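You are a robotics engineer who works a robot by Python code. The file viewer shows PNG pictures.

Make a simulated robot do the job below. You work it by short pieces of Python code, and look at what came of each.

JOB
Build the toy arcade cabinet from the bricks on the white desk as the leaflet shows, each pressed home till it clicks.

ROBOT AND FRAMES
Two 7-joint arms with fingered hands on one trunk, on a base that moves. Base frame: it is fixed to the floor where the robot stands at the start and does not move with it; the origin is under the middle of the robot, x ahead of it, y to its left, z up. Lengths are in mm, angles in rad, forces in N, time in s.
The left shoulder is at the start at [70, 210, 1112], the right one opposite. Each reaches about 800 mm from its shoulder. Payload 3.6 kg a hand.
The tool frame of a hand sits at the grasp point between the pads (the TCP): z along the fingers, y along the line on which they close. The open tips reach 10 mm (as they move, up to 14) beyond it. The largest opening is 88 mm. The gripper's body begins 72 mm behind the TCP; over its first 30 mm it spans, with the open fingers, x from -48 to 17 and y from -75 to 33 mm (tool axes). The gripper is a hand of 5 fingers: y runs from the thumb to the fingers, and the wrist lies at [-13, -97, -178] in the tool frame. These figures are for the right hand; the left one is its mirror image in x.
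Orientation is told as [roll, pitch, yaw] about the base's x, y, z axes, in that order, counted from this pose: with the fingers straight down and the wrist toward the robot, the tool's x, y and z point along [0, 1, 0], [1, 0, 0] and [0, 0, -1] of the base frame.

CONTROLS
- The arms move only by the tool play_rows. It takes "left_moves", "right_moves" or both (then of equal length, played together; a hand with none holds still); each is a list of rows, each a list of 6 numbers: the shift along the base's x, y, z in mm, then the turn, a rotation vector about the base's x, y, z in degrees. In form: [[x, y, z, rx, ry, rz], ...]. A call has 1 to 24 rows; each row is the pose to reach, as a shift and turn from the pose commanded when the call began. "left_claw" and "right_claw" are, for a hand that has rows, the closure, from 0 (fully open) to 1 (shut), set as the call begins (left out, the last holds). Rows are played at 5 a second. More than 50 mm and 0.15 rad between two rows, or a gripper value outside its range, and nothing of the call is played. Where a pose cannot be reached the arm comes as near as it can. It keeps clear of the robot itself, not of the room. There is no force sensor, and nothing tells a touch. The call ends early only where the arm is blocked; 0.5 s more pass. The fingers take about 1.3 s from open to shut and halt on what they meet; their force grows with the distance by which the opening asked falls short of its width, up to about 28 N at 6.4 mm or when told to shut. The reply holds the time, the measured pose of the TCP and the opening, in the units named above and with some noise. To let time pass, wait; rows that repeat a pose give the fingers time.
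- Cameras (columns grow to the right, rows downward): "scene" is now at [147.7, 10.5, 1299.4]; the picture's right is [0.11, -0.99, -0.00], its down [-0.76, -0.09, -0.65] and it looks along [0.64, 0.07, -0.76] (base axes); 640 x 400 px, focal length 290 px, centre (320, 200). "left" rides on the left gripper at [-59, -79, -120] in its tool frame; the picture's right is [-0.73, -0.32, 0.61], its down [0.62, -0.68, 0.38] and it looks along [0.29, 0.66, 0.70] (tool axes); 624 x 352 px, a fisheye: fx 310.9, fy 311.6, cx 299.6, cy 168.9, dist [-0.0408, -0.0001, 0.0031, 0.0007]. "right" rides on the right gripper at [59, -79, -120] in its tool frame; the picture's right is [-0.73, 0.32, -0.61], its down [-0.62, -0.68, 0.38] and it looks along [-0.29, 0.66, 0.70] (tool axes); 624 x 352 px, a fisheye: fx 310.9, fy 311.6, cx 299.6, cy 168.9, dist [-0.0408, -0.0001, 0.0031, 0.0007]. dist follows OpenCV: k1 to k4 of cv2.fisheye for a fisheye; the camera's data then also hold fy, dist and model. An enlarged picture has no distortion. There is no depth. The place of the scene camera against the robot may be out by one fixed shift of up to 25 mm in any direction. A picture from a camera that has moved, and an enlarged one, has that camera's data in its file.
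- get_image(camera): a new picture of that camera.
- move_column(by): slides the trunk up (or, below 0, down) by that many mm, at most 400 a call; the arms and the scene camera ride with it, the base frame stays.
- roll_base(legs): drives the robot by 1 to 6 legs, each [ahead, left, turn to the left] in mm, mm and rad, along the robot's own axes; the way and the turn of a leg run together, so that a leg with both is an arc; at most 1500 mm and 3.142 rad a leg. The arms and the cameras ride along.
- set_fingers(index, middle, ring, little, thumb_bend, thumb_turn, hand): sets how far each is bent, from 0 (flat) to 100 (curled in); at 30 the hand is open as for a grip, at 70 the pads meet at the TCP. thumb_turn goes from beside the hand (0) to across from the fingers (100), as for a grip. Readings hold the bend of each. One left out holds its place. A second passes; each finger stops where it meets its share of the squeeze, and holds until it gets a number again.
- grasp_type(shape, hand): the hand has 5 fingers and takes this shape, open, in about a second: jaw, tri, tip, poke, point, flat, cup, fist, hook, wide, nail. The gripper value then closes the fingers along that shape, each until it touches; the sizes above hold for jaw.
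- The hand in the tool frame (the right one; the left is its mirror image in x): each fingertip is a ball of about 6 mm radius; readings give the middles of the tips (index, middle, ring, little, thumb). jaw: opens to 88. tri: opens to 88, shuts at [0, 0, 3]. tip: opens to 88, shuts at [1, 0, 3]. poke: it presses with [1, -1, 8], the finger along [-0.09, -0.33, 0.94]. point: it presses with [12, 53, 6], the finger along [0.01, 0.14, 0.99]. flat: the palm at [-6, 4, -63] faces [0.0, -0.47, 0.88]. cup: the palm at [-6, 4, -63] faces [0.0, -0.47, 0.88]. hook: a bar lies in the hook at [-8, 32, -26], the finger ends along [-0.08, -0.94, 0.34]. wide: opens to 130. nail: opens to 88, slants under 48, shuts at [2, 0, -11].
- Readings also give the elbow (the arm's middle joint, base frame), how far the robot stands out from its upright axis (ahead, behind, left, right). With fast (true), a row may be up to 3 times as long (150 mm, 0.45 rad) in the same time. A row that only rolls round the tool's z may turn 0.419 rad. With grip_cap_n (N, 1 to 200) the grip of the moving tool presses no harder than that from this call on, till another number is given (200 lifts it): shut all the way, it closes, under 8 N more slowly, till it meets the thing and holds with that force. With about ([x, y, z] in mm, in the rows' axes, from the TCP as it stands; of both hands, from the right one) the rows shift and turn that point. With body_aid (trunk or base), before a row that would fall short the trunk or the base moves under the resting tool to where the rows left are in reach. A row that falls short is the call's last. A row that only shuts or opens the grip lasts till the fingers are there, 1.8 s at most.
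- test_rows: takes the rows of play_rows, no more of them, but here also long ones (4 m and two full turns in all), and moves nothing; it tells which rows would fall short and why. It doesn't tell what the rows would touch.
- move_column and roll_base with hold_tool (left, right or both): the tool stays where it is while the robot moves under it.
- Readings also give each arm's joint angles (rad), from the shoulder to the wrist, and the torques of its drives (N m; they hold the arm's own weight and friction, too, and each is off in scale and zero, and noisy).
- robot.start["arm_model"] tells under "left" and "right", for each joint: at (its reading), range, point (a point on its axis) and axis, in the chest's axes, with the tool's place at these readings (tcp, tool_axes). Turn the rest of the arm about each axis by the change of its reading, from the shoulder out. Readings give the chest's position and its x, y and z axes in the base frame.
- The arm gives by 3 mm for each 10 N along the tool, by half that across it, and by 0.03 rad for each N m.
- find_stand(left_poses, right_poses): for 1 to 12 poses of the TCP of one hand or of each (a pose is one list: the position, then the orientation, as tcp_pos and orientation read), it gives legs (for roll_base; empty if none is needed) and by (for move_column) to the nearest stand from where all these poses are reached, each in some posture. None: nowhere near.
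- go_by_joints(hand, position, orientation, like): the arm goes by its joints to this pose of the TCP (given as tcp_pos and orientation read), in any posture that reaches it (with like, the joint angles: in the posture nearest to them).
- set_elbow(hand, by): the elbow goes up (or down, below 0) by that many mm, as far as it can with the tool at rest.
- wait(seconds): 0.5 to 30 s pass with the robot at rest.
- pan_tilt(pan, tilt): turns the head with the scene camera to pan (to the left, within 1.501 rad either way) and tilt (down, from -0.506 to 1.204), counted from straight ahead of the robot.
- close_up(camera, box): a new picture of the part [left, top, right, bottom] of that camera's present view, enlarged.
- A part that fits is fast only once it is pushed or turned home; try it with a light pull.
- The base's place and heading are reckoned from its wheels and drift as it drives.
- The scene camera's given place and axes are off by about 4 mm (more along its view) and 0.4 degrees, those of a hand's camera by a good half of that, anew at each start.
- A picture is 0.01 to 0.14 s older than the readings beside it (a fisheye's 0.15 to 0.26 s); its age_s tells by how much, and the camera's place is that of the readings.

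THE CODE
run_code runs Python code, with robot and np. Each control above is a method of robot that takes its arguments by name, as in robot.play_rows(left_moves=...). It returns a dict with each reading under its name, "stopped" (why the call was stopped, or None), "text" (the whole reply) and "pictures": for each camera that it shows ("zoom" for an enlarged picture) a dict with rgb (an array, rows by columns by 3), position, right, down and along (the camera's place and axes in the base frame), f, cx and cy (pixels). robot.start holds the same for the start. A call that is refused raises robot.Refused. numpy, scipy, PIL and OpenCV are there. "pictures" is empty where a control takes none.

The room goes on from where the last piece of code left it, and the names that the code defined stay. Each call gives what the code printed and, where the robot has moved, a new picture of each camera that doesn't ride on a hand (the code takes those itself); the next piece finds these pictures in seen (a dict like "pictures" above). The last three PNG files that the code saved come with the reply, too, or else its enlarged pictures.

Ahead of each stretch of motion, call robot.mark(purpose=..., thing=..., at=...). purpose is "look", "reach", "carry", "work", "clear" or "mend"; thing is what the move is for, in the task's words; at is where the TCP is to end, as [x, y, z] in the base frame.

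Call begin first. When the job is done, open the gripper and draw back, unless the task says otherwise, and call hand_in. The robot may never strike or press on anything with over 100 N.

Request:
begin()

```text
The code runs in /workdir/runs/start0.
t: 0.0
left_tcp_pos: [606.4, 211.0, 822.6]
left_orientation: [0.0, 0.002, 0.0]
left_width: 87.6
left_shape: jaw
left_bend: [30.0, 30.0, 30.0, 30.0, 30.0, 97.0]
left_fingertips: [[-4.9, 48.8, 2.3], [9.2, 50.3, 3.8], [22.5, 50.2, -0.4], [35.8, 47.4, -16.4], [-0.7, -50.5, 0.5]]
left_joint angles: [0.658, 0.504, -0.522, 1.639, 0.445, -1.398, 0.496]
left_joint torques: [13.47, 2.63, 5.26, 2.51, -0.2, 0.53, 0.06]
left_elbow: [255.3, 344.9, 910.2]
right_tcp_pos: [535.7, -185.6, 1038.5]
right_orientation: [0.001, 0.002, -0.001]
right_width: 87.7
right_shape: jaw
right_bend: [30.0, 30.0, 30.0, 30.0, 30.0, 97.0]
right_fingertips: [[5.5, 49.2, 1.8], [-8.7, 49.9, 3.1], [-23.2, 49.6, 0.0], [-36.9, 47.9, -16.0], [0.5, -50.4, 1.1]]
right_joint angles: [1.815, 0.916, -1.525, 1.967, -1.906, 1.414, -2.07]
right_joint torques: [12.08, -1.62, 6.71, -0.62, -0.45, -0.35, -0.03]
right_elbow: [274.2, -435.4, 1166.6]
trunk travel left (down, up): [-648.0, 292.0]
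robot x, y, heading: [0.4, 1.5, -0.001]
stands out: [671.0, 267.0, 422.0, 501.0]
chest position: [1.5, -0.6, 1112.7]
chest axes: [[1.0, 0.0, -0.003], [0.0, 1.0, 0.0002], [0.003, -0.0002, 1.0]]
head pan, tilt: [0.113, 0.866]
at 0 s; pictures: scene
```

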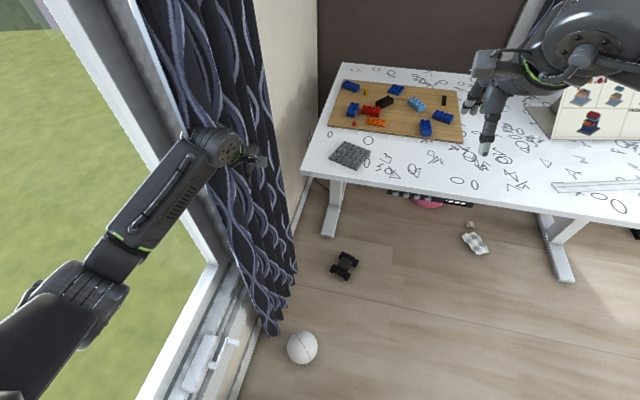

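```python
from PIL import Image
import json
print(robot.start.keys())
print(robot.start['arm_model'])
p=robot.start['pictures']['scene']
print({k:v for k,v in p.items() if k!='rgb'})
r=robot.close_up(camera='scene',box=[320,70,480,180])
print(r['text'])
r=robot.close_up(camera='scene',box=[520,60,640,150])
r=robot.get_image(camera='right')
Image.fromarray(r['pictures']['right']['rgb']).save('right.png')
print(r['text'])
```

```text
dict_keys(['stopped', 'text', 't', 'left_tcp_pos', 'left_orientation', 'left_width', 'left_shape', 'left_bend', 'left_fingertips', 'left_joint angles', 'left_joint torques', 'left_elbow', 'right_tcp_pos', 'right_orientation', 'right_width', 'right_shape', 'right_bend', 'right_fingertips', 'right_joint angles', 'right_joint torques', 'right_elbow', 'trunk travel left (down, up)', 'robot x, y, heading', 'stands out', 'chest position', 'chest axes', 'head pan, tilt', 'pictures', 'arm_model'])
{'left': {'at': [0.65729, 0.50492, -0.5215, 1.63886, 0.44523, -1.39731, 0.49498], 'range': [[-1.15192, 2.96706], [-0.40143, 2.56563], [-2.56563, 2.56563], [0.03491, 2.51327], [-2.86234, 2.86234], [-1.41372, 1.41372], [-3.00197, 3.00197]], 'point': [[66.7, 142.6, 0.3], [66.7, 210.5, 0.3], [116.1, 255.0, -63.3], [255.6, 346.2, -201.8], [346.8, 315.8, -185.1], [504.1, 223.1, -108.4], [537.4, 223.1, -152.1]], 'axis': [[0.0, -1.0, 0.0002], [0.7899, 0.0001, 0.6133], [-0.5367, -0.4836, 0.6914], [-0.1363, -0.759, -0.6367], [-0.7942, 0.4679, -0.3877], [-0.378, -0.88, -0.2876], [-0.6056, 0.0001, 0.7957]], 'slides': [False, False, False, False, False, False, False], 'tcp': [601.8, 210.5, -285.7], 'tool_axes': [[0.0, 1.0, -0.0001], [1.0, 0.0, 0.0048], [0.0048, -0.0001, -1.0]]}, 'right': {'at': [1.81462, 0.91665, -1.52577, 1.96664, -1.9052, 1.41302, -2.06996], 'range':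 [[-1.15192, 2.96706], [-0.40143, 2.56563], [-2.56563, 2.56563], [0.03491, 2.51327], [-2.86234, 2.86234], [-1.41372, 1.41372], [-3.00197, 3.00197]], 'point': [[66.7, -142.1, 0.4], [66.7, -210.1, 0.4], [121.0, -283.1, 14.1], [269.7, -435.8, 52.9], [338.0, -369.5, 74.7], [431.4, -197.9, 106.6], [464.7, -197.9, 62.9]], 'axis': [[0.0, -1.0, 0.0002], [0.2444, -0.0002, -0.9697], [0.59, -0.7936, 0.1488], [-0.2787, -0.0272, 0.96], [0.4716, 0.8669, 0.1615], [-0.6987, 0.4791, -0.5312], [0.6053, 0.0002, -0.796]], 'slides': [False, False, False, False, False, False, False], 'tcp': [529.1, -185.2, -70.8], 'tool_axes': [[0.0003, 1.0, 0.0004], [1.0, -0.0003, 0.0044], [0.0044, 0.0004, -1.0]]}}
{'position': array([ 147.7,   10.5, 1299.4]), 'right': array([ 1.131e-01, -9.936e-01, -5.000e-04]), 'down': array([-0.7582, -0.086 , -0.6464]), 'along': array([ 0.6422,  0.0735, -0.763 ]), 'f': 290.0, 'cx': 320.0, 'cy': 200.0, 'age_s': 0.037}
3.64 times; it has an f, cx and cy of its own
taken
at 0 s; pictures: right.png
```

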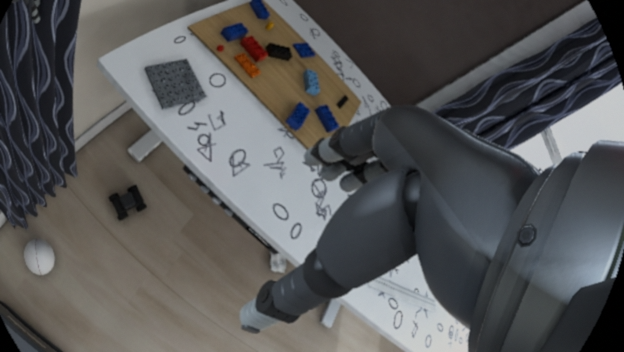

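```python
def cu(cam,box,name):
    r=robot.close_up(camera=cam,box=box)
    p=r['pictures']['zoom']
    Image.fromarray(p['rgb']).save(name)
    return p
z1=cu('scene',[320,70,480,180],'z1.png')
z2=cu('scene',[520,60,640,150],'z2.png')
r=robot.get_image(camera='left')
Image.fromarray(r['pictures']['left']['rgb']).save('left.png')
print(z1['rgb'].shape,{k:v for k,v in z1.items() if k!='rgb'})
```

```text
(400, 640, 3) {'position': array([ 147.7,   10.5, 1299.4]), 'right': array([ 1.131e-01, -9.936e-01, -5.000e-04]), 'down': array([-0.7582, -0.086 , -0.6464]), 'along': array([ 0.6422,  0.0735, -0.763 ]), 'f': 1054.6, 'cx': 29.1, 'cy': 472.7, 'age_s': 0.037}
at 0 s; pictures: z1.png, z2.png, left.png
```

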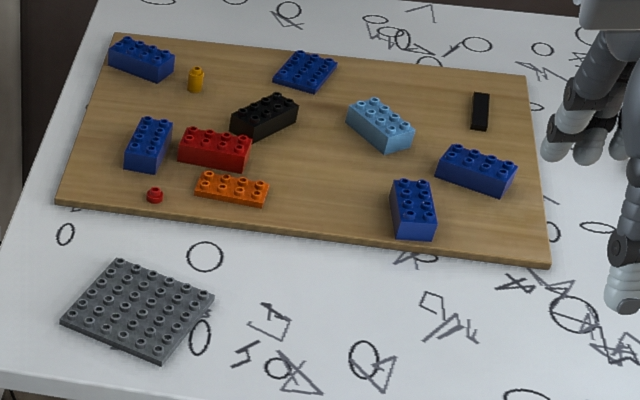

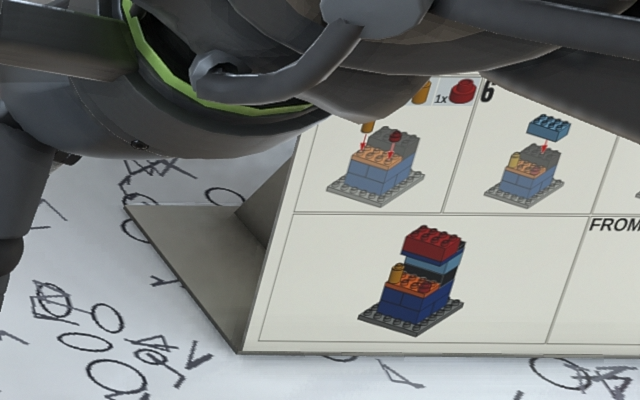

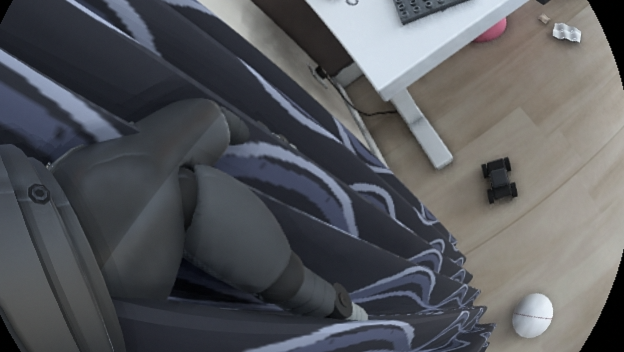

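```python
import cv2
S0=robot.start['pictures']['scene']
R0=robot.get_image(camera='right')['pictures']['right']
print({k:v for k,v in R0.items() if k!='rgb'})
def ray(p,u,v):
    if p.get('model') and 'fish' in str(p.get('model')):
        K=np.array([[p['f'],0,p['cx']],[0,p['fy'],p['cy']],[0,0,1]])
        x,y=cv2.fisheye.undistortPoints(np.array([[[u,v]]],float),K,np.array(p['dist'],float))[0,0]
    else:
        x=(u-p['cx'])/p['f'];y=(v-p['cy'])/p.get('fy',p['f'])
    d=x*np.array(p['right'])+y*np.array(p['down'])+np.array(p['along'])
    return np.array(p['position'],float),d/np.linalg.norm(d)
def onz(p,u,v,z):
    o,d=ray(p,u,v); return o+d*(z-o[2])/d[2]
def tri(obs):
    A=np.zeros((3,3));b=np.zeros(3);rs=[]
    for p,u,v in obs:
        o,d=ray(p,u,v);M=np.eye(3)-np.outer(d,d);A+=M;b+=M@o;rs.append((o,M))
    X=np.linalg.solve(A,b)
    return X,[float(np.linalg.norm(M@(X-o))) for o,M in rs]
def proj(p,X):
    X=np.atleast_2d(np.array(X,float))-np.array(p['position'])
    c=np.stack([X@np.array(p['right']),X@np.array(p['down']),X@np.array(p['along'])],1)
    if p.get('model') and 'fish' in str(p.get('model')):
        r=np.hypot(c[:,0],c[:,1]);th=np.arctan2(r,c[:,2]);k=p['dist']
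        td=th*(1+k[0]*th**2+k[1]*th**4+k[2]*th**6+k[3]*th**8)
        s=td/np.maximum(r,1e-9)
        return np.stack([p['f']*c[:,0]*s+p['cx'],p['fy']*c[:,1]*s+p['cy']],1)
    return np.stack([p['f']*c[:,0]/c[:,2]+p['cx'],p.get('fy',p['f'])*c[:,1]/c[:,2]+p['cy']],1)
print(tri([(z1,154,195),(R0,220,48)]))
print(tri([(S0,300,171),(R0,98,59)]))
print(tri([(z1,162,363),(R0,205,97)]))
robot.mark(purpose='look',thing='leaflet',at=[535.7,-185.6,1038.5])
r=robot.pan_tilt(pan=-0.55,tilt=0.7)
print(r['text'])
```

```text
{'position': array([ 456.1, -125.8, 1157.8]), 'right': array([ 0.3241, -0.7254,  0.6072]), 'down': array([-0.681 , -0.6245, -0.3826]), 'along': array([ 0.6567, -0.2895, -0.6963]), 'f': 310.9, 'cx': 299.6, 'cy': 168.9, 'fy': 311.6, 'dist': array([-0.0408, -0.0001,  0.0031,  0.0007]), 'model': 'fisheye', 'age_s': 0.24}
(array([1008.74861441,  -11.19851276,  702.47210966]), [0.05254403846161261, 0.05254403846160269])
(array([773.19616634, 143.92098559, 686.68663733]), [1.9244486518264359, 1.9244486518266501])
(array([1146.55306246,  -39.36866449,  371.70875875]), [14.872701632787305, 14.87270163278726])
t: 1.4
left_tcp_pos: [606.4, 210.7, 822.9]
left_orientation: [0.0, 0.002, 0.0]
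left_width: 87.6
left_shape: jaw
left_bend: [30.0, 30.0, 30.0, 30.0, 30.0, 97.0]
left_fingertips: [[-4.9, 48.8, 2.3], [9.2, 50.3, 3.8], [22.5, 50.2, -0.4], [35.8, 47.4, -16.4], [-0.7, -50.5, 0.5]]
left_joint angles: [0.658, 0.504, -0.522, 1.639, 0.445, -1.4, 0.496]
left_joint torques: [13.45, 2.85, 5.74, 2.97, -0.21, 0.53, 0.04]
left_elbow: [259.4, 347.2, 907.7]
right_tcp_pos: [535.9, -186.0, 1038.7]
right_orientation: [0.003, 0.004, -0.001]
right_width: 87.7
right_shape: jaw
right_bend: [30.0, 30.0, 30.0, 30.0, 30.0, 97.0]
right_fingertips: [[5.5, 49.2, 1.8], [-8.7, 49.9, 3.1], [-23.2, 49.6, 0.0], [-36.9, 47.9, -16.0], [0.5, -50.4, 1.1]]
right_joint angles: [1.815, 0.916, -1.525, 1.965, -1.904, 1.414, -2.072]
right_joint torques: [11.73, -2.05, 6.58, -0.49, -0.38, -0.32, -0.01]
right_elbow: [274.2, -435.4, 1166.6]
trunk travel left (down, up): [-648.0, 292.0]
robot x, y, heading: [0.4, 1.5, -0.001]
stands out: [671.0, 267.0, 422.0, 501.0]
chest position: [1.5, -0.6, 1112.7]
chest axes: [[1.0, 0.0, -0.003], [0.0, 1.0, 0.0002], [0.003, -0.0002, 1.0]]
head pan, tilt: [-0.548, 0.702]
at 1 s; pictures: scene
```

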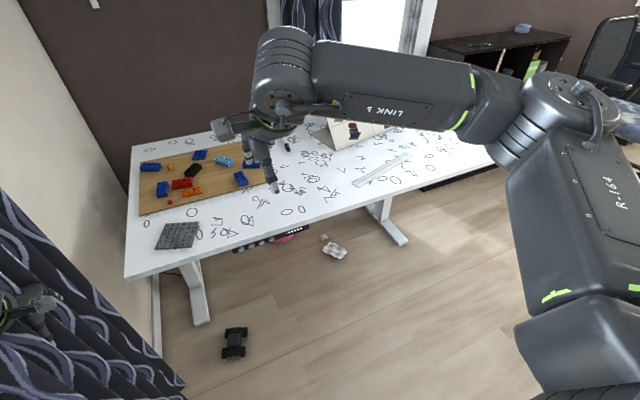

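```python
S1=seen['scene']
print({k:v for k,v in S1.items() if k!='rgb'})
for nm,(u,v) in dict(fl=(124,279),fr=(497,163),bl=(132,146),leafL=(334,150),leafR=(394,127),plate=(177,235),board_fl=(139,216)).items():
    print(nm,onz(S1,u,v,690).round())
for nm,(u,v) in dict(fl=(300,172),fr=(639,222),bl=(342,62),leafL=(552,139),plate=(350,155),board_fl=(328,126),board_fr=(463,143),board_bl=(343,80),board_br=(457,91)).items():
    print(nm,onz(S0,u,v,690).round())
for nm,(u,v) in dict(curt=(275,335),wall=(230,398),wall2=(318,150),footL=(328,237),footR=(566,282),ball=(302,355),car=(344,270)).items():
    print(nm,onz(S0,u,v,0).round())
for uv in [(59,321),(162,363),(214,296),(118,259)]: print(onz(z1,*uv,695).round(1))
Image.fromarray(S1['rgb']).resize((1280,800),Image.LANCZOS).save('a.png')
```

```text
{'position': array([ 143.5,  -54.8, 1315.7]), 'right': array([-0.5203, -0.854 ,  0.0014]), 'down': array([-0.5537,  0.3362, -0.7618]), 'along': array([ 0.6501, -0.3971, -0.6478]), 'f': 290.0, 'cx': 320.0, 'cy': 200.0, 'age_s': 0.046}
fl [765. 144. 690.]
fr [  602. -1149.   690.]
bl [1490.   61.  690.]
leafL [1016. -656.  690.]
leafR [ 1045. -1015.   690.]
plate [853.  -0. 690.]
board_fl [999.  85. 690.]
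fl [763. 141. 690.]
fr [ 679. -759.  690.]
bl [1501.   63.  690.]
leafL [1014. -673.  690.]
plate [857.  -4. 690.]
board_fl [1002.   80.  690.]
board_fr [ 959. -372.  690.]
board_bl [1334.   48.  690.]
board_br [1296. -415.  690.]
curt [480. 240.   0.]
wall [244. 359.   0.]
wall2 [1688.  200.    0.]
footL [991.  64.   0.]
footR [  867. -1079.     0.]
ball [417. 115.   0.]
car [810. -31.   0.]
[828.3  62.5 695. ]
[786.4 -26.6 695. ]
[876.1 -69.2 695. ]
[917.8  17.4 695. ]
at 1 s; pictures: a.png
```

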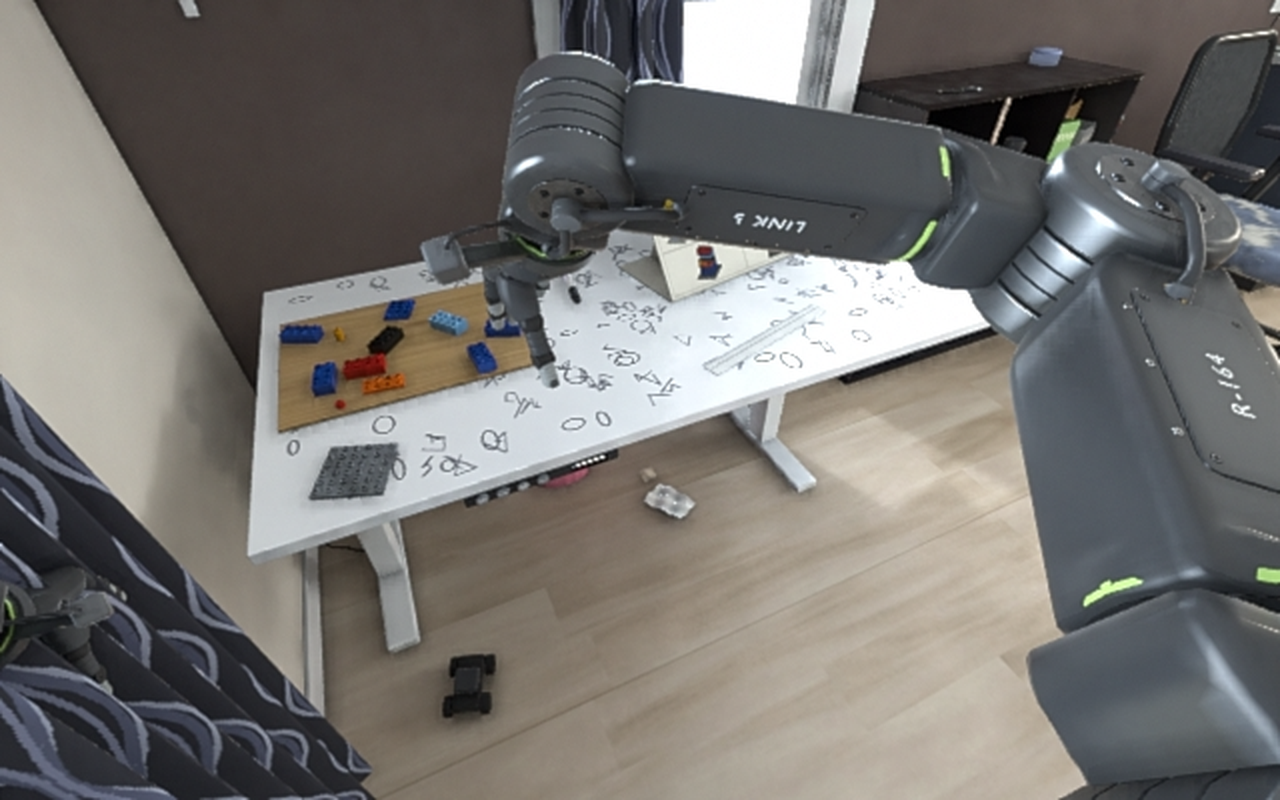

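```python
B0=dict(blueBL=(141,52,718),yellow=(196,72,718),blueplate=(305,68,706),black=(264,108,718),lblue=(381,118,718),tile=(481,109,706),blueL=(149,137,718),red=(215,141,718),orange=(232,185,706),redr=(154,192,706),blueR=(477,163,718),blueF=(413,200,718))
for k,(u,v,z) in B0.items(): print(k,onz(z1,u,v,z).round())
robot.mark(purpose='look',thing='floor before the desk',at=[535.7,-185.6,1038.5])
r=robot.pan_tilt(pan=-0.3,tilt=1.2)
```

```text
blueBL [1249.   13.  718.]
yellow [1213.  -47.  718.]
blueplate [1257. -166.  706.]
black [1149. -117.  718.]
lblue [1144. -234.  718.]
tile [1193. -344.  706.]
blueL [1083.   -2.  718.]
red [1083.  -67.  718.]
orange [1028.  -85.  706.]
redr [1009.  -11.  706.]
blueR [1073. -317.  718.]
blueF [1006. -249.  718.]
at 3 s; pictures: scene
```

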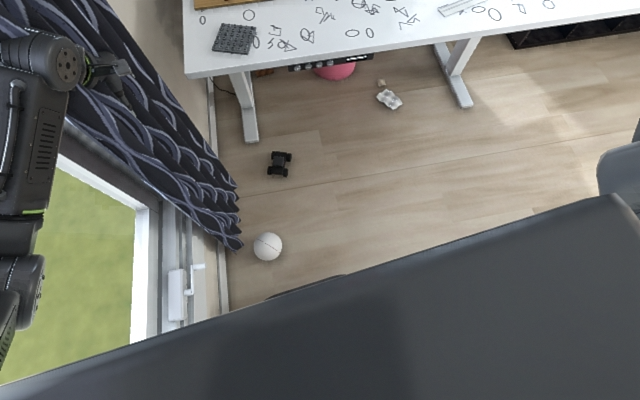

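```python
S2=seen['scene']
print({k:v for k,v in S2.items() if k!='rgb'})
for z in (0,150,300):
    print(z,onz(S2,266,298,z).round(),onz(S2,345,274,z).round())
for nm,(u,v,z) in dict(ball=(268,246,50),ballR=(283,246,50),car1=(267,174,20),car2=(288,178,20),car3=(291,153,20),car4=(271,151,20),pack=(389,100,10),foot=(252,143,0),footR=(467,108,0),curt=(240,245,50),curt2=(237,185,50),ctl1=(290,68,660),ctl2=(373,57,660)).items():
    print(nm,onz(S2,u,v,z).round())
cu('scene',[180,40,420,320],'a.png')
poses=[[852,-4,720,0,0,0],[1249,13,705,0,0,0],[1257,-166,700,0,0,0],[1073,-317,705,0,0,0],[1006,-249,705,0,0,0],[852,-4,830,0,0,0]]
print(robot.find_stand(right_poses=poses)['text'])
print(robot.find_stand(left_poses=poses)['text'])
```

```text
{'position': array([ 116.4,  -19.5, 1272.6]), 'right': array([-2.943e-01, -9.557e-01,  7.000e-04]), 'down': array([-0.8913,  0.2742, -0.3611]), 'along': array([ 0.3449, -0.1069, -0.9325]), 'f': 290.0, 'cx': 320.0, 'cy': 200.0, 'age_s': 0.044}
0 [235. 178.   0.] [ 231. -168.    0.]
150 [221. 155. 150.] [ 217. -150.  150.]
300 [207. 131. 300.] [ 204. -133.  300.]
ball [433. 114.  50.]
ballR [414.  53.  50.]
car1 [782.  41.  20.]
car2 [732. -50.  20.]
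car3 [860. -99.  20.]
car4 [900.  -8.  20.]
pack [1026. -690.   10.]
foot [986.  74.  -0.]
footR [  861. -1075.     0.]
curt [472. 227.  50.]
curt2 [752. 184.  50.]
ctl1 [ 739. -125.  660.]
ctl2 [ 710. -358.  660.]
legs: [[600.0, -300.0, 0.0], [0.0, 0.0, 1.047]]
by: 0.0
legs: [[675.0, -450.0, 0.0], [0.0, 0.0, -0.262]]
by: 0.0
at 3 s; pictures: scene, a.png
```

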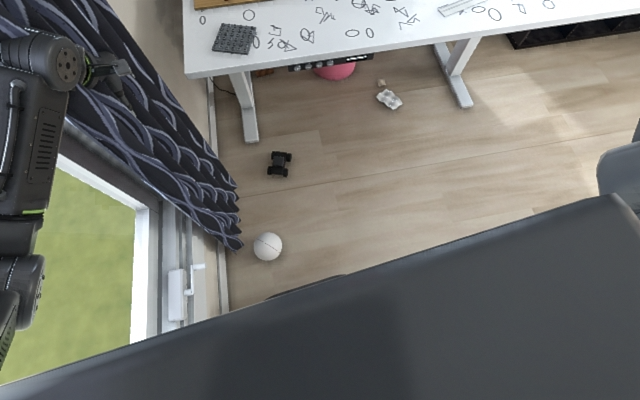

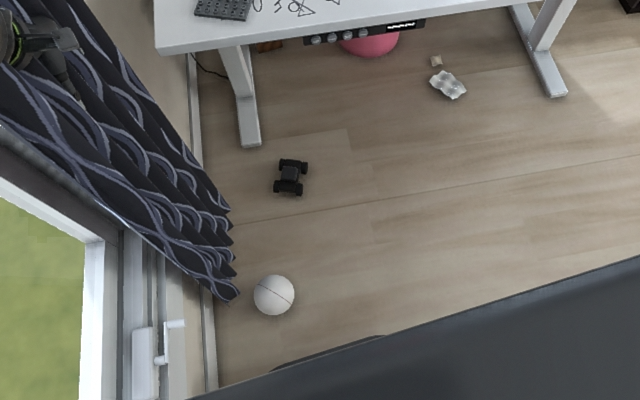

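```python
from scipy.spatial.transform import Rotation as Rot
from scipy.optimize import least_squares
AM=robot.start['arm_model']
def fk(side,q,full=False):
    m=AM[side];R=np.eye(3);t=np.zeros(3);pts=[]
    for i in range(7):
        a=np.array(m['axis'][i]);a=a/np.linalg.norm(a);p=np.array(m['point'][i])
        pts.append(R@p+t)
        Ri=Rot.from_rotvec(a*(q[i]-m['at'][i])).as_matrix()
        t=R@(p-Ri@p)+t;R=R@Ri
    P=R@np.array(m['tcp'])+t;A=R@np.array(m['tool_axes']).T
    return (P,A,pts) if full else (P,A)
R00=np.array([[0,1,0],[1,0,0],[0,0,-1.]]).T
def Rtool(o): return Rot.from_euler('xyz',o).as_matrix()@R00
def ik(side,P,A,q0=None,n=6,seed=0):
    m=AM[side];rg=np.array(m['range']);rs=np.random.RandomState(seed);best=None
    mid=rg.mean(1);half=(rg[:,1]-rg[:,0])/2
    def f(q):
        p,a=fk(side,q)
        return np.r_[(p-P),200*Rot.from_matrix(a@A.T).as_rotvec(),0.5*((q-mid)/half)**3]
    for k in range(n):
        qi=np.array(q0 if (q0 is not None and k==0) else mid+half*0.6*rs.uniform(-1,1,7))
        qi=np.clip(qi,rg[:,0]+0.021,rg[:,1]-0.021)
        s=least_squares(f,qi,bounds=(rg[:,0]+0.02,rg[:,1]-0.02),max_nfev=60)
        e=np.linalg.norm(s.fun[:6])
        if best is None or s.cost<best[2]: best=(s.x,e,s.cost)
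        if e<0.3 and q0 is not None: break
    return best[0],best[1]
# brick outlines (top corners) from z1
def ang(a,b,z):
    A=onz(z1,*a,z);B=onz(z1,*b,z);d=B-A;return round(float(np.degrees(np.arctan2(d[1],d[0]))),0),round(float(np.linalg.norm(d)))
print('blueBL',ang((108,47),(160,63),720))
print('blueL',ang((140,152),(157,117),720))
print('red',ang((179,144),(245,155),720))
print('orange',ang((195,189),(263,203),708))
print('black',ang((253,123),(298,104),720))
print('lblue',ang((347,105),(386,137),720))
print('blueF',ang((396,222),(391,181),720))
print('blueR',ang((438,162),(505,180),720))
print('bplate',ang((273,77),(314,88),708),ang((273,77),(296,51),708))
print('tile',ang((479,127),(481,93),708))
print('base',ang((59,321),(162,363),695),ang((59,321),(118,259),695))
for s in ('left','right'):
    q=robot.start[s+'_joint angles'];P,A,pts=fk(s,q,True)
    print(P,np.array(pts).round())
```

```text
blueBL (-116.0, 64)
blueL (-12.0, 66)
red (-101.0, 65)
orange (-103.0, 65)
black (-49.0, 62)
lblue (-149.0, 65)
blueF (-2.0, 64)
blueR (-112.0, 63)
bplate (-113.0, 46) (-25.0, 65)
tile (-11.0, 68)
base (-115.0, 99) (-27.0, 100)
[ 601.85577459  209.92618752 -285.45641489] [[  67.  143.    0.]
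 [  67.  210.    0.]
 [ 116.  255.  -63.]
 [ 256.  346. -202.]
 [ 347.  315. -185.]
 [ 504.  223. -108.]
 [ 537.  223. -152.]]
[ 529.11402166 -185.01040212  -70.34884644] [[  67. -142.    0.]
 [  67. -210.    0.]
 [ 121. -283.   14.]
 [ 270. -436.   53.]
 [ 338. -369.   75.]
 [ 431. -198.  107.]
 [ 465. -198.   63.]]
at 3 s; pictures: none, as the robot has not moved
```

```python
import time
def toChest(P,A,st):
    x,y,h,z=st;Rz=Rot.from_euler('z',h).as_matrix()
    return Rz.T@(np.array(P,float)-[x,y,z]),Rz.T@A
def evalpose(side,P,yaw,st,pitch=0,roll=0):
    A=Rtool([roll,pitch,np.radians(yaw)]);p,a=toChest(P,A,st)
    q,e=ik(side,p,a,n=4)
    _,_,pts=fk(side,q,True);Rz=Rot.from_euler('z',st[2]).as_matrix()
    el=Rz@pts[3]+[st[0],st[1],st[3]]
    return round(e,1),q.round(2),el.round()
t0=time.time()
T=[('plate',[852,-4,710],-26),('plate',[852,-4,710],64),('plate',[852,-4,710],-116),('plateH',[852,-4,850],-26),('plateH',[852,-4,850],64),('BL',[1249,13,710],-26),('BL',[1249,13,710],64),('bp',[1257,-166,705],-24),('bp',[1257,-166,705],-114),('bR',[1073,-317,710],-22),('bF',[1006,-249,710],-2),('bF',[1006,-249,710],-92)]
for st in [(520,-330,-0.12,960),(520,-330,-0.12,1030),(510,-400,-0.3,1000)]:
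    print(st)
    for nm,P,y in T: print(' ',nm,y,*evalpose('left',P,y,st))
print(time.time()-t0)
```

```text
(520, -330, -0.12, 960)
  plate -26 0.0 [ 0.53  2.14 -1.22  2.48  0.93 -0.22  0.61] [ 581.  150. 1087.]
  plate 64 31.6 [-0.58  2.47 -0.1   2.49  1.1  -1.06  2.74] [ 788.   44. 1144.]
  plate -116 0.0 [-0.18  2.02 -0.43  2.02 -0.58  1.02  1.07] [ 693.  144. 1077.]
  plateH -26 0.0 [ 1.27  2.2  -1.1   2.48  1.86 -0.93 -0.01] [ 496.  151. 1019.]
  plateH 64 30.0 [ 0.1   2.55 -0.15  2.49  1.7  -1.15  2.09] [ 634.   45. 1213.]
  BL -26 0.0 [ 1.33  0.68 -1.16  0.5   1.64 -0.99 -0.67] [881.  12. 910.]
  BL 64 0.0 [ 1.47  0.49 -1.67  0.55  1.   -1.29  1.44] [906. -46. 929.]
  bp -24 0.0 [ 1.34  0.55 -1.36  0.86  1.37 -0.87 -0.01] [896. -25. 905.]
  bp -114 71.5 [ 1.55  0.25 -2.55  0.22 -0.03  1.39  1.07] [ 917. -106.  931.]
  bR -22 0.0 [ 1.48  0.65 -1.69  1.84  0.87 -1.08  1.12] [889.   3. 933.]
  bF -2 0.0 [ 1.79  0.76 -2.08  2.2   0.8  -1.22  1.75] [870.  35. 999.]
  bF -92 0.0 [ 1.5   0.93 -1.71  1.8  -1.2   0.89  2.34] [843.  73. 942.]
(520, -330, -0.12, 1030)
  plate -26 0.0 [ 0.43  1.93 -1.32  2.37  0.15 -0.25  1.25] [ 619.  169. 1108.]
  plate 64 6.1 [-0.94  2.27  0.03  2.49  0.73 -1.3   2.96] [ 815.   83. 1125.]
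  plate -116 0.0 [-0.39  1.77 -0.25  1.94 -0.84  1.02  1.17] [ 694.  165. 1069.]
  plateH -26 4.7 [2.54 0.07 2.11 2.49 1.61 1.08 0.43] [ 800. -104. 1273.]
  plateH 64 38.9 [-0.22  2.55 -0.16  2.49  1.46 -1.02  2.37] [ 715.   36. 1269.]
  BL -26 4.3 [ 1.24  0.52 -0.88  0.19  1.52 -0.91 -0.92] [894. -30. 957.]
  BL 64 2.4 [ 1.23  0.26 -0.4   0.2  -0.14 -1.14  1.24] [909. -98. 957.]
  bp -24 0.0 [ 1.19  0.46 -1.23  0.7   1.31 -0.78 -0.13] [893. -49. 935.]
  bp -114 79.3 [ 1.35  0.28 -1.6   0.19 -0.95  1.34  1.09] [ 912. -110.  965.]
  bR -22 0.0 [ 1.33  0.62 -1.71  1.76  0.71 -1.    1.16] [885.  -5. 963.]
  bF -2 0.0 [ 1.5   0.76 -1.99  2.11  0.58 -1.23  1.74] [ 871.   34. 1001.]
  bF -92 0.0 [ 1.28  0.89 -1.64  1.72 -1.3   0.83  2.27] [843.  64. 968.]
(510, -400, -0.3, 1000)
  plate -26 0.0 [ 0.32  2.24 -1.53  2.21  1.19  0.31  0.27] [ 663.   44. 1160.]
  plate 64 6.8 [ 0.87  2.02 -1.61  2.49  0.59 -1.31  2.28] [ 643.   82. 1068.]
  plate -116 0.0 [ 0.    2.06 -1.01  1.81 -0.37  1.03  0.6 ] [ 734.   47. 1122.]
  plateH -26 0.0 [2.68 0.32 1.69 2.29 1.3  1.14 0.52] [ 796. -138. 1251.]
  plateH 64 24.7 [ 0.56  2.48 -0.94  2.49  1.32 -1.06  1.92] [ 595.   10. 1202.]
  BL -26 9.5 [ 1.2   0.84 -0.7   0.19  1.5  -1.02 -1.05] [903. -76. 943.]
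  BL 64 0.0 [ 1.1   0.37  0.74  0.58 -0.94 -1.16  0.79] [ 921. -171.  894.]
  bp -24 0.0 [ 1.14  0.91 -1.18  0.93  1.44 -0.82 -0.18] [889. -61. 923.]
  bp -114 67.2 [ 1.5   0.57 -2.55  0.27 -0.05  1.39  0.94] [ 934. -152.  959.]
  bR -22 0.0 [ 1.24  1.11 -1.54  2.    0.77 -0.99  1.04] [860. -13. 948.]
  bF -2 0.0 [ 0.96  1.33 -1.35  2.31  0.57 -1.24  1.42] [805.  34. 948.]
  bF -92 0.0 [ 1.15  1.34 -1.45  1.85 -1.18  0.92  2.1 ] [809.  33. 964.]
10.718678951263428
at 3 s; pictures: none, as the robot has not moved
```

```python
def lin(d,n): return [list(np.array(d,float)*(i+1)/n) for i in range(n)]
for d in ([-135,-165,-60,0,0,0],[-135,-165,-80,0,-15,-15],[-150,-180,-100,0,0,-20]):
    print(d,robot.test_rows(right_moves=lin(d,6))['text'])
```

```text
[-135, -165, -60, 0, 0, 0] every row is in reach
right fingertips at the last pose, as now bent (base frame): [[448.0, -345.0, 977.0], [449.0, -359.0, 976.0], [449.0, -373.0, 979.0], [447.0, -386.0, 995.0], [349.0, -350.0, 978.0]]
[-135, -165, -80, 0, -15, -15] right hand would fall short: row 6 (row 6: joint 4 at its end (1 is at the shoulder); short by 39.0 mm and 0.07 rad; the last pose is in reach with the trunk moved by -100.0 mm; with body_aid the robot looks for a place from which the rows are in reach)
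right fingertips at the last pose, as now bent (base frame): [[447.0, -358.0, 970.0], [444.0, -372.0, 968.0], [440.0, -385.0, 971.0], [431.0, -397.0, 985.0], [353.0, -338.0, 945.0]]
[-150, -180, -100, 0, 0, -20] every row is in reach
right fingertips at the last pose, as now bent (base frame): [[432.0, -377.0, 937.0], [428.0, -391.0, 936.0], [423.0, -404.0, 939.0], [417.0, -416.0, 955.0], [337.0, -348.0, 938.0]]
at 3 s; pictures: scene
```

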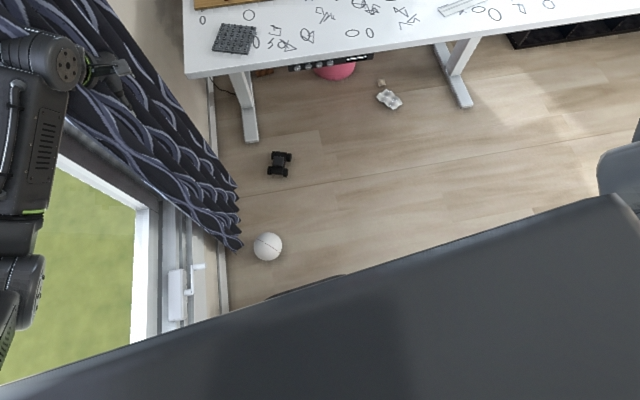

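```python
robot.mark(purpose='look',thing='room to the right',at=[535.7,-185.6,1038.5])
r=robot.pan_tilt(pan=-1.35,tilt=0.95)
```

```text
at 4 s; pictures: scene
```

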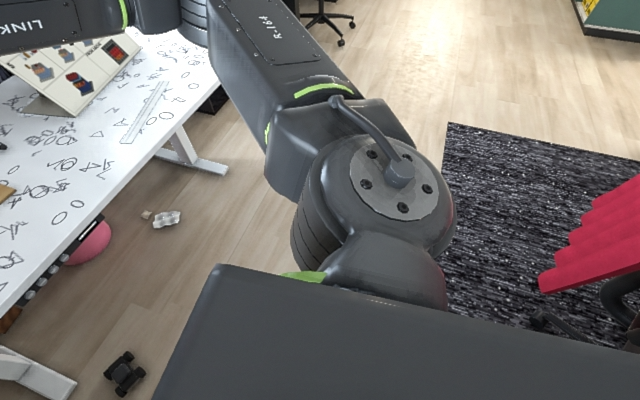

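```python
S3=seen['scene']
for nm,(u,v,z) in dict(rug=(448,122,0),rug2=(440,280,0),red=(540,285,450),redlow=(540,285,0),red2=(595,200,450),wheel=(540,320,30)).items():
    print(nm,onz(S3,u,v,z).round())
cu('scene',[0,20,160,120],'a.png')
```

```text
rug [ -433. -1816.     0.]
rug2 [-363. -670.    0.]
red [-499. -516.  450.]
redlow [-805. -746.    0.]
red2 [-758. -892.  450.]
wheel [-754. -573.   30.]
at 4 s; pictures: a.png
```

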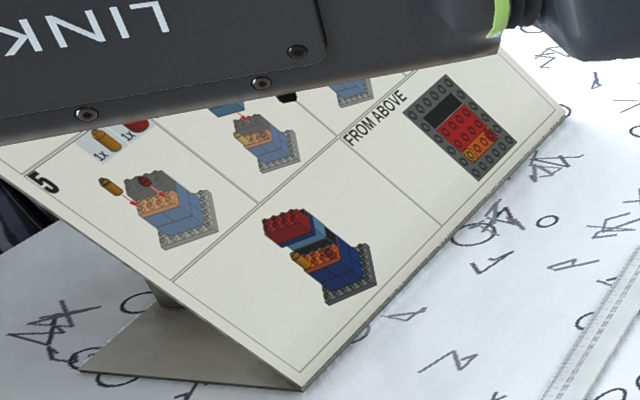

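```python
robot.mark(purpose='clear',thing='leaflet (right hand out of the view)',at=[386,-366,950])
r=robot.play_rows(right_moves=lin([-150,-180,-90,0,0,-20],6))
print(r['stopped'],r['right_tcp_pos'],r['right_elbow'])
robot.mark(purpose='reach',thing='bricks on the white desk',at=[856,-169,822])
r=robot.roll_base(legs=[[250,-380,0]])
print(r['text'])
robot.mark(purpose='look',thing='leaflet',at=[856,-169,822])
r=robot.pan_tilt(pan=-0.4,tilt=0.65)
```

```text
None [382.1, -366.5, 947.0] [49.0, -515.4, 1099.9]
t: 10.0
left_tcp_pos: [858.0, -164.8, 822.4]
left_orientation: [0.001, 0.002, -0.001]
left_width: 87.6
left_shape: jaw
left_bend: [30.0, 30.0, 30.0, 30.0, 30.0, 97.0]
left_fingertips: [[-4.9, 48.8, 2.3], [9.2, 50.3, 3.8], [22.5, 50.2, -0.4], [35.8, 47.4, -16.4], [-0.7, -50.5, 0.5]]
left_joint angles: [0.663, 0.503, -0.522, 1.635, 0.447, -1.401, 0.492]
left_joint torques: [13.19, 3.38, 5.73, 2.97, -0.14, 0.57, 0.03]
left_elbow: [510.8, -26.3, 908.8]
right_tcp_pos: [634.7, -742.2, 949.2]
right_orientation: [0.002, 0.007, -0.346]
right_width: 87.7
right_shape: jaw
right_bend: [30.0, 30.0, 30.0, 30.0, 30.0, 97.0]
right_fingertips: [[5.5, 49.2, 1.8], [-8.7, 49.9, 3.1], [-23.2, 49.6, 0.0], [-36.9, 47.9, -16.0], [0.5, -50.4, 1.1]]
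right_joint angles: [1.778, 1.733, -1.689, 2.456, -2.093, 1.347, -2.026]
right_joint torques: [3.98, -2.33, 5.58, 0.88, -0.42, -0.25, -0.01]
right_elbow: [300.8, -890.6, 1102.0]
trunk travel left (down, up): [-647.0, 293.0]
robot x, y, heading: [254.0, -373.5, 0.002]
stands out: [671.0, 267.0, 420.0, 586.0]
chest position: [254.9, -375.9, 1110.1]
chest axes: [[1.0, -0.0009, -0.0023], [0.0009, 1.0, 0.0012], [0.0023, -0.0012, 1.0]]
head pan, tilt: [-1.349, 0.949]
at 12 s; pictures: scene
```

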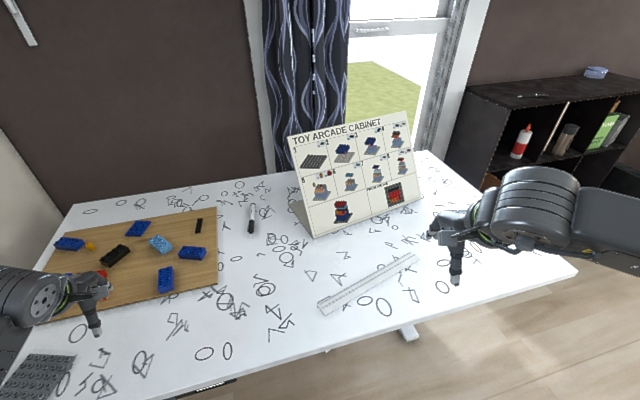

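```python
S4=seen['scene']
def cuu(cam,box,name,s=2):
    r=robot.close_up(camera=cam,box=box)
    p=r['pictures']['zoom']
    im=Image.fromarray(p['rgb']);im.resize((im.width*s,im.height*s),Image.BICUBIC).save(name)
    return p
L1=cuu('scene',[282,118,372,184],'a.png')
L2=cuu('scene',[335,105,425,171],'b.png')
L3=cuu('scene',[290,160,430,240],'c.png')
```

```text
at 12 s; pictures: a.png, b.png, c.png
```

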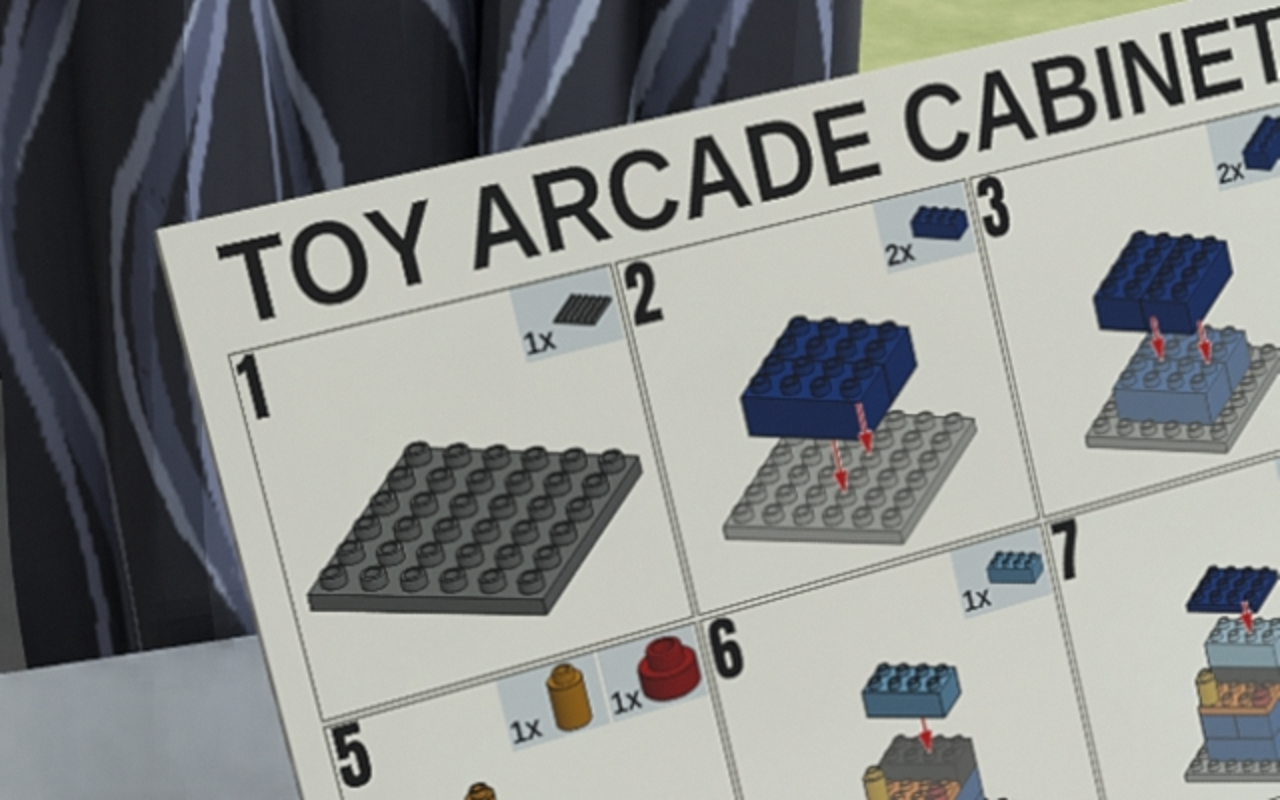

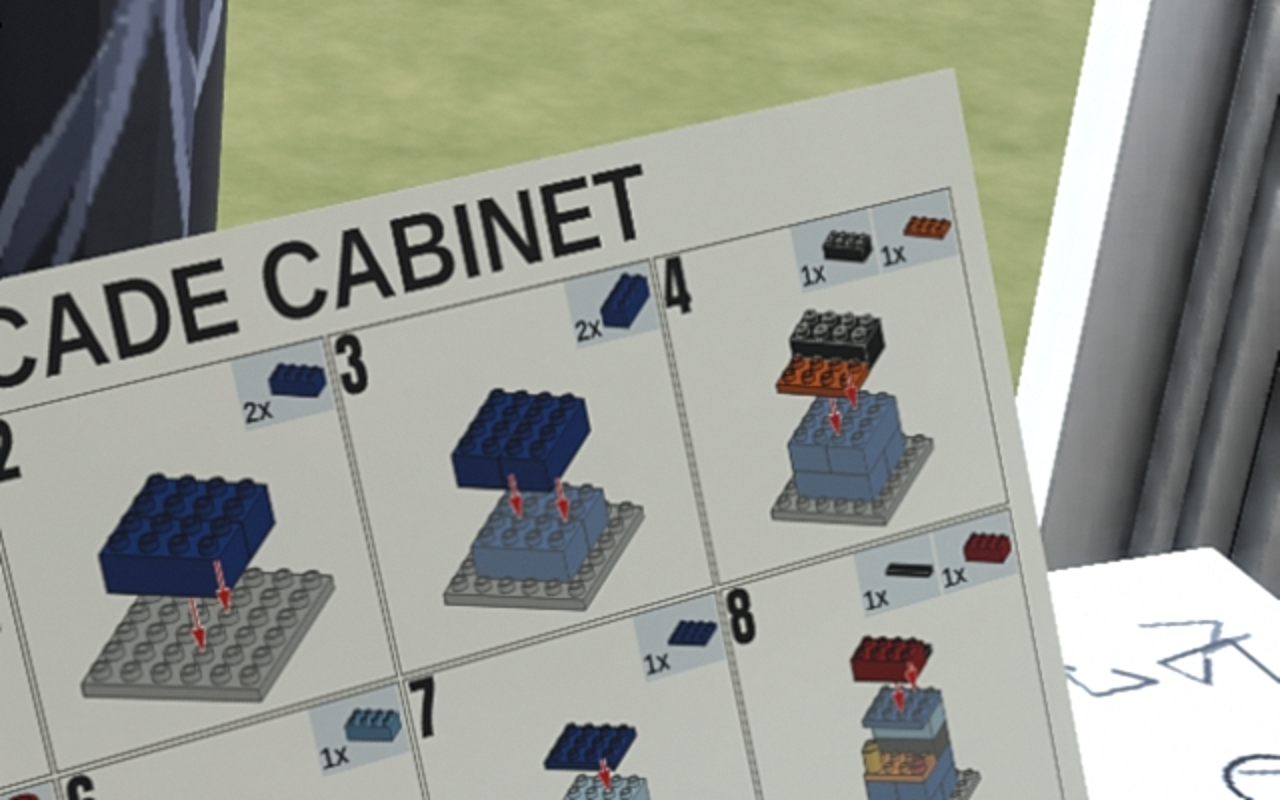

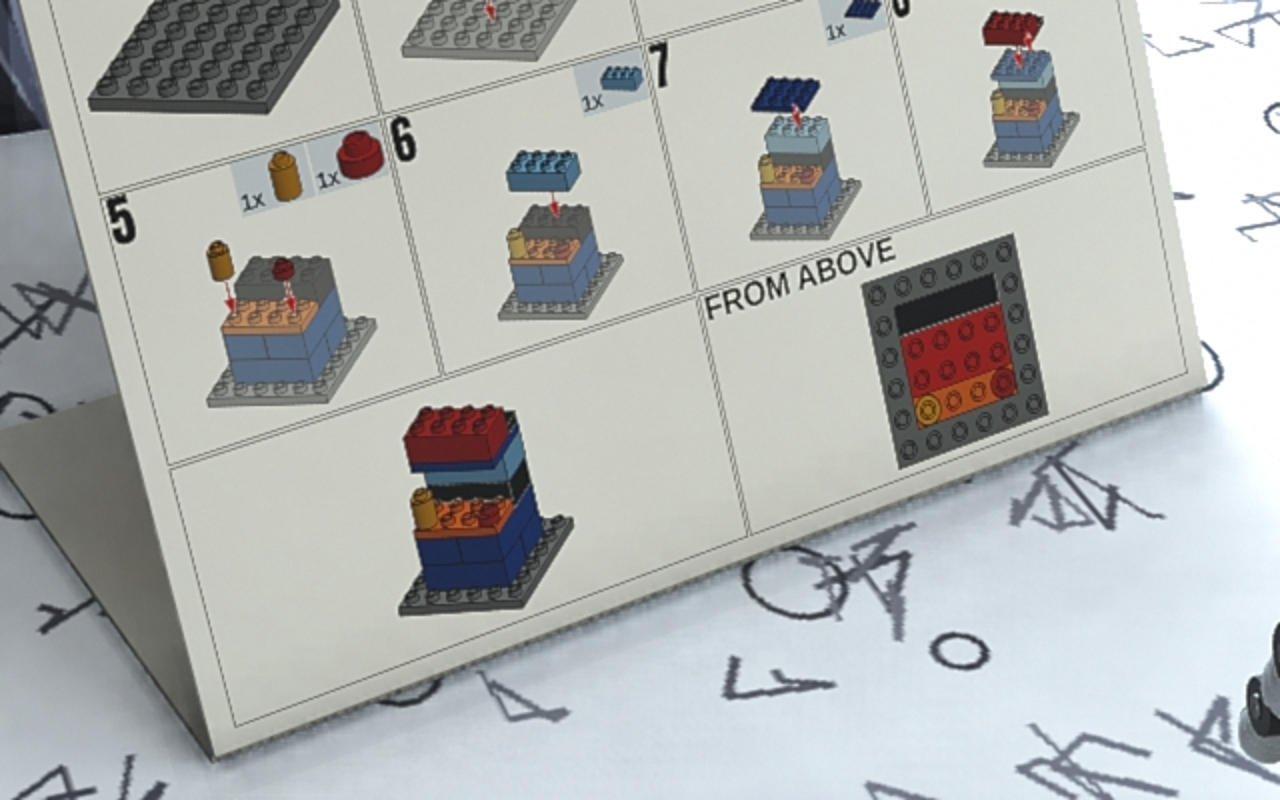

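```python
def cuc(cam,c,w,name=None,out=900):
    # square crop about pixel c, w px wide of the normal picture
    r=robot.close_up(camera=cam,box=[c[0]-w/2,c[1]-w/2,c[0]+w/2,c[1]+w/2])
    p=r['pictures']['zoom']
    im=Image.fromarray(p['rgb']);h=im.height;x0=(im.width-h)//2
    im=im.crop((x0,0,x0+h,h)).resize((out,out),Image.BICUBIC)
    if name: im.save(name)
    return p,im
ims=[cuc('scene',c,36,out=700)[1] for c in [(320,190),(378,176),(402,166),(342,211),(394,195),(397,139)]]
for k,nm in enumerate(['a.png','b.png','c.png']):
    o=Image.new('RGB',(1400,700));o.paste(ims[2*k],(0,0));o.paste(ims[2*k+1],(700,0));o.save(nm)
```

```text
at 12 s; pictures: a.png, b.png, c.png
```

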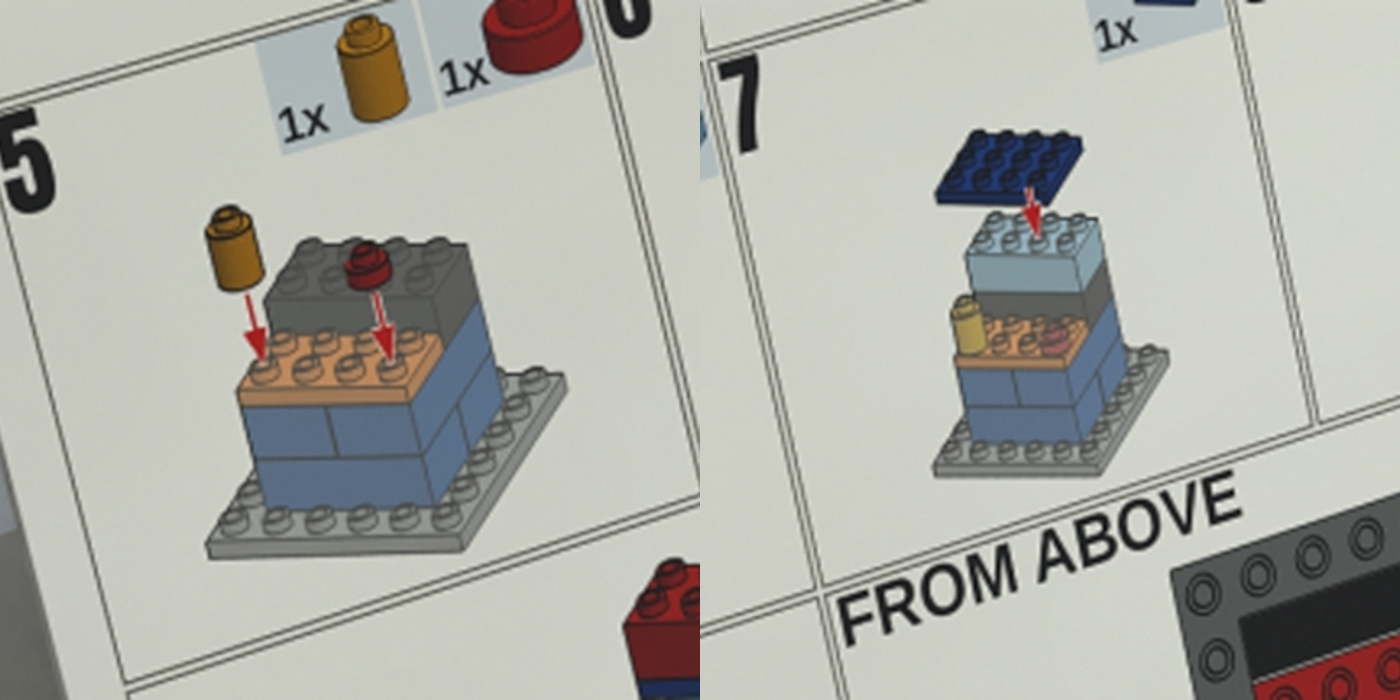

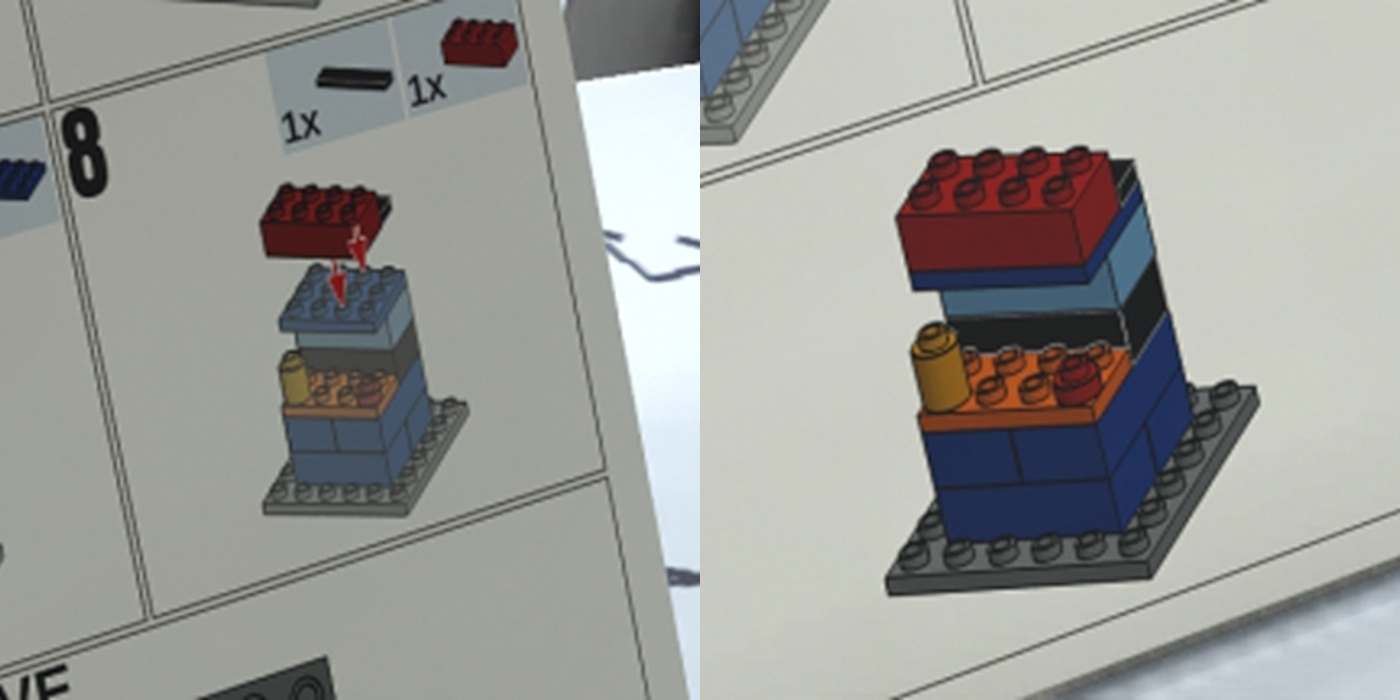

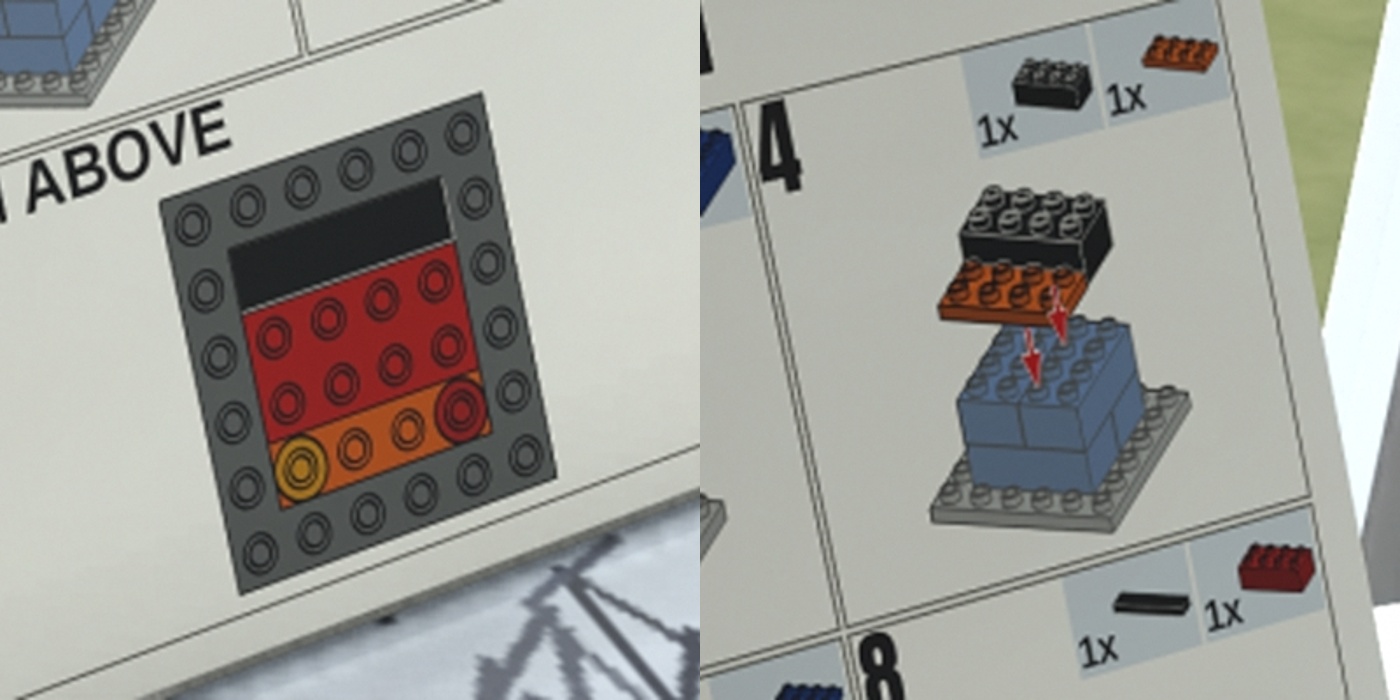

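```python
def gi(cam,name=None,s=2):
    p=robot.get_image(camera=cam)['pictures'][cam]
    if name:
        im=Image.fromarray(p['rgb']);im.resize((im.width*s,im.height*s),Image.BICUBIC).save(name)
    return p
H1=gi('left','a.png')
Z4=cuu('scene',[50,205,220,305],'b.png')
Z5=cuu('scene',[0,340,96,400],'c.png')
```

```text
at 12 s; pictures: a.png, b.png, c.png
```

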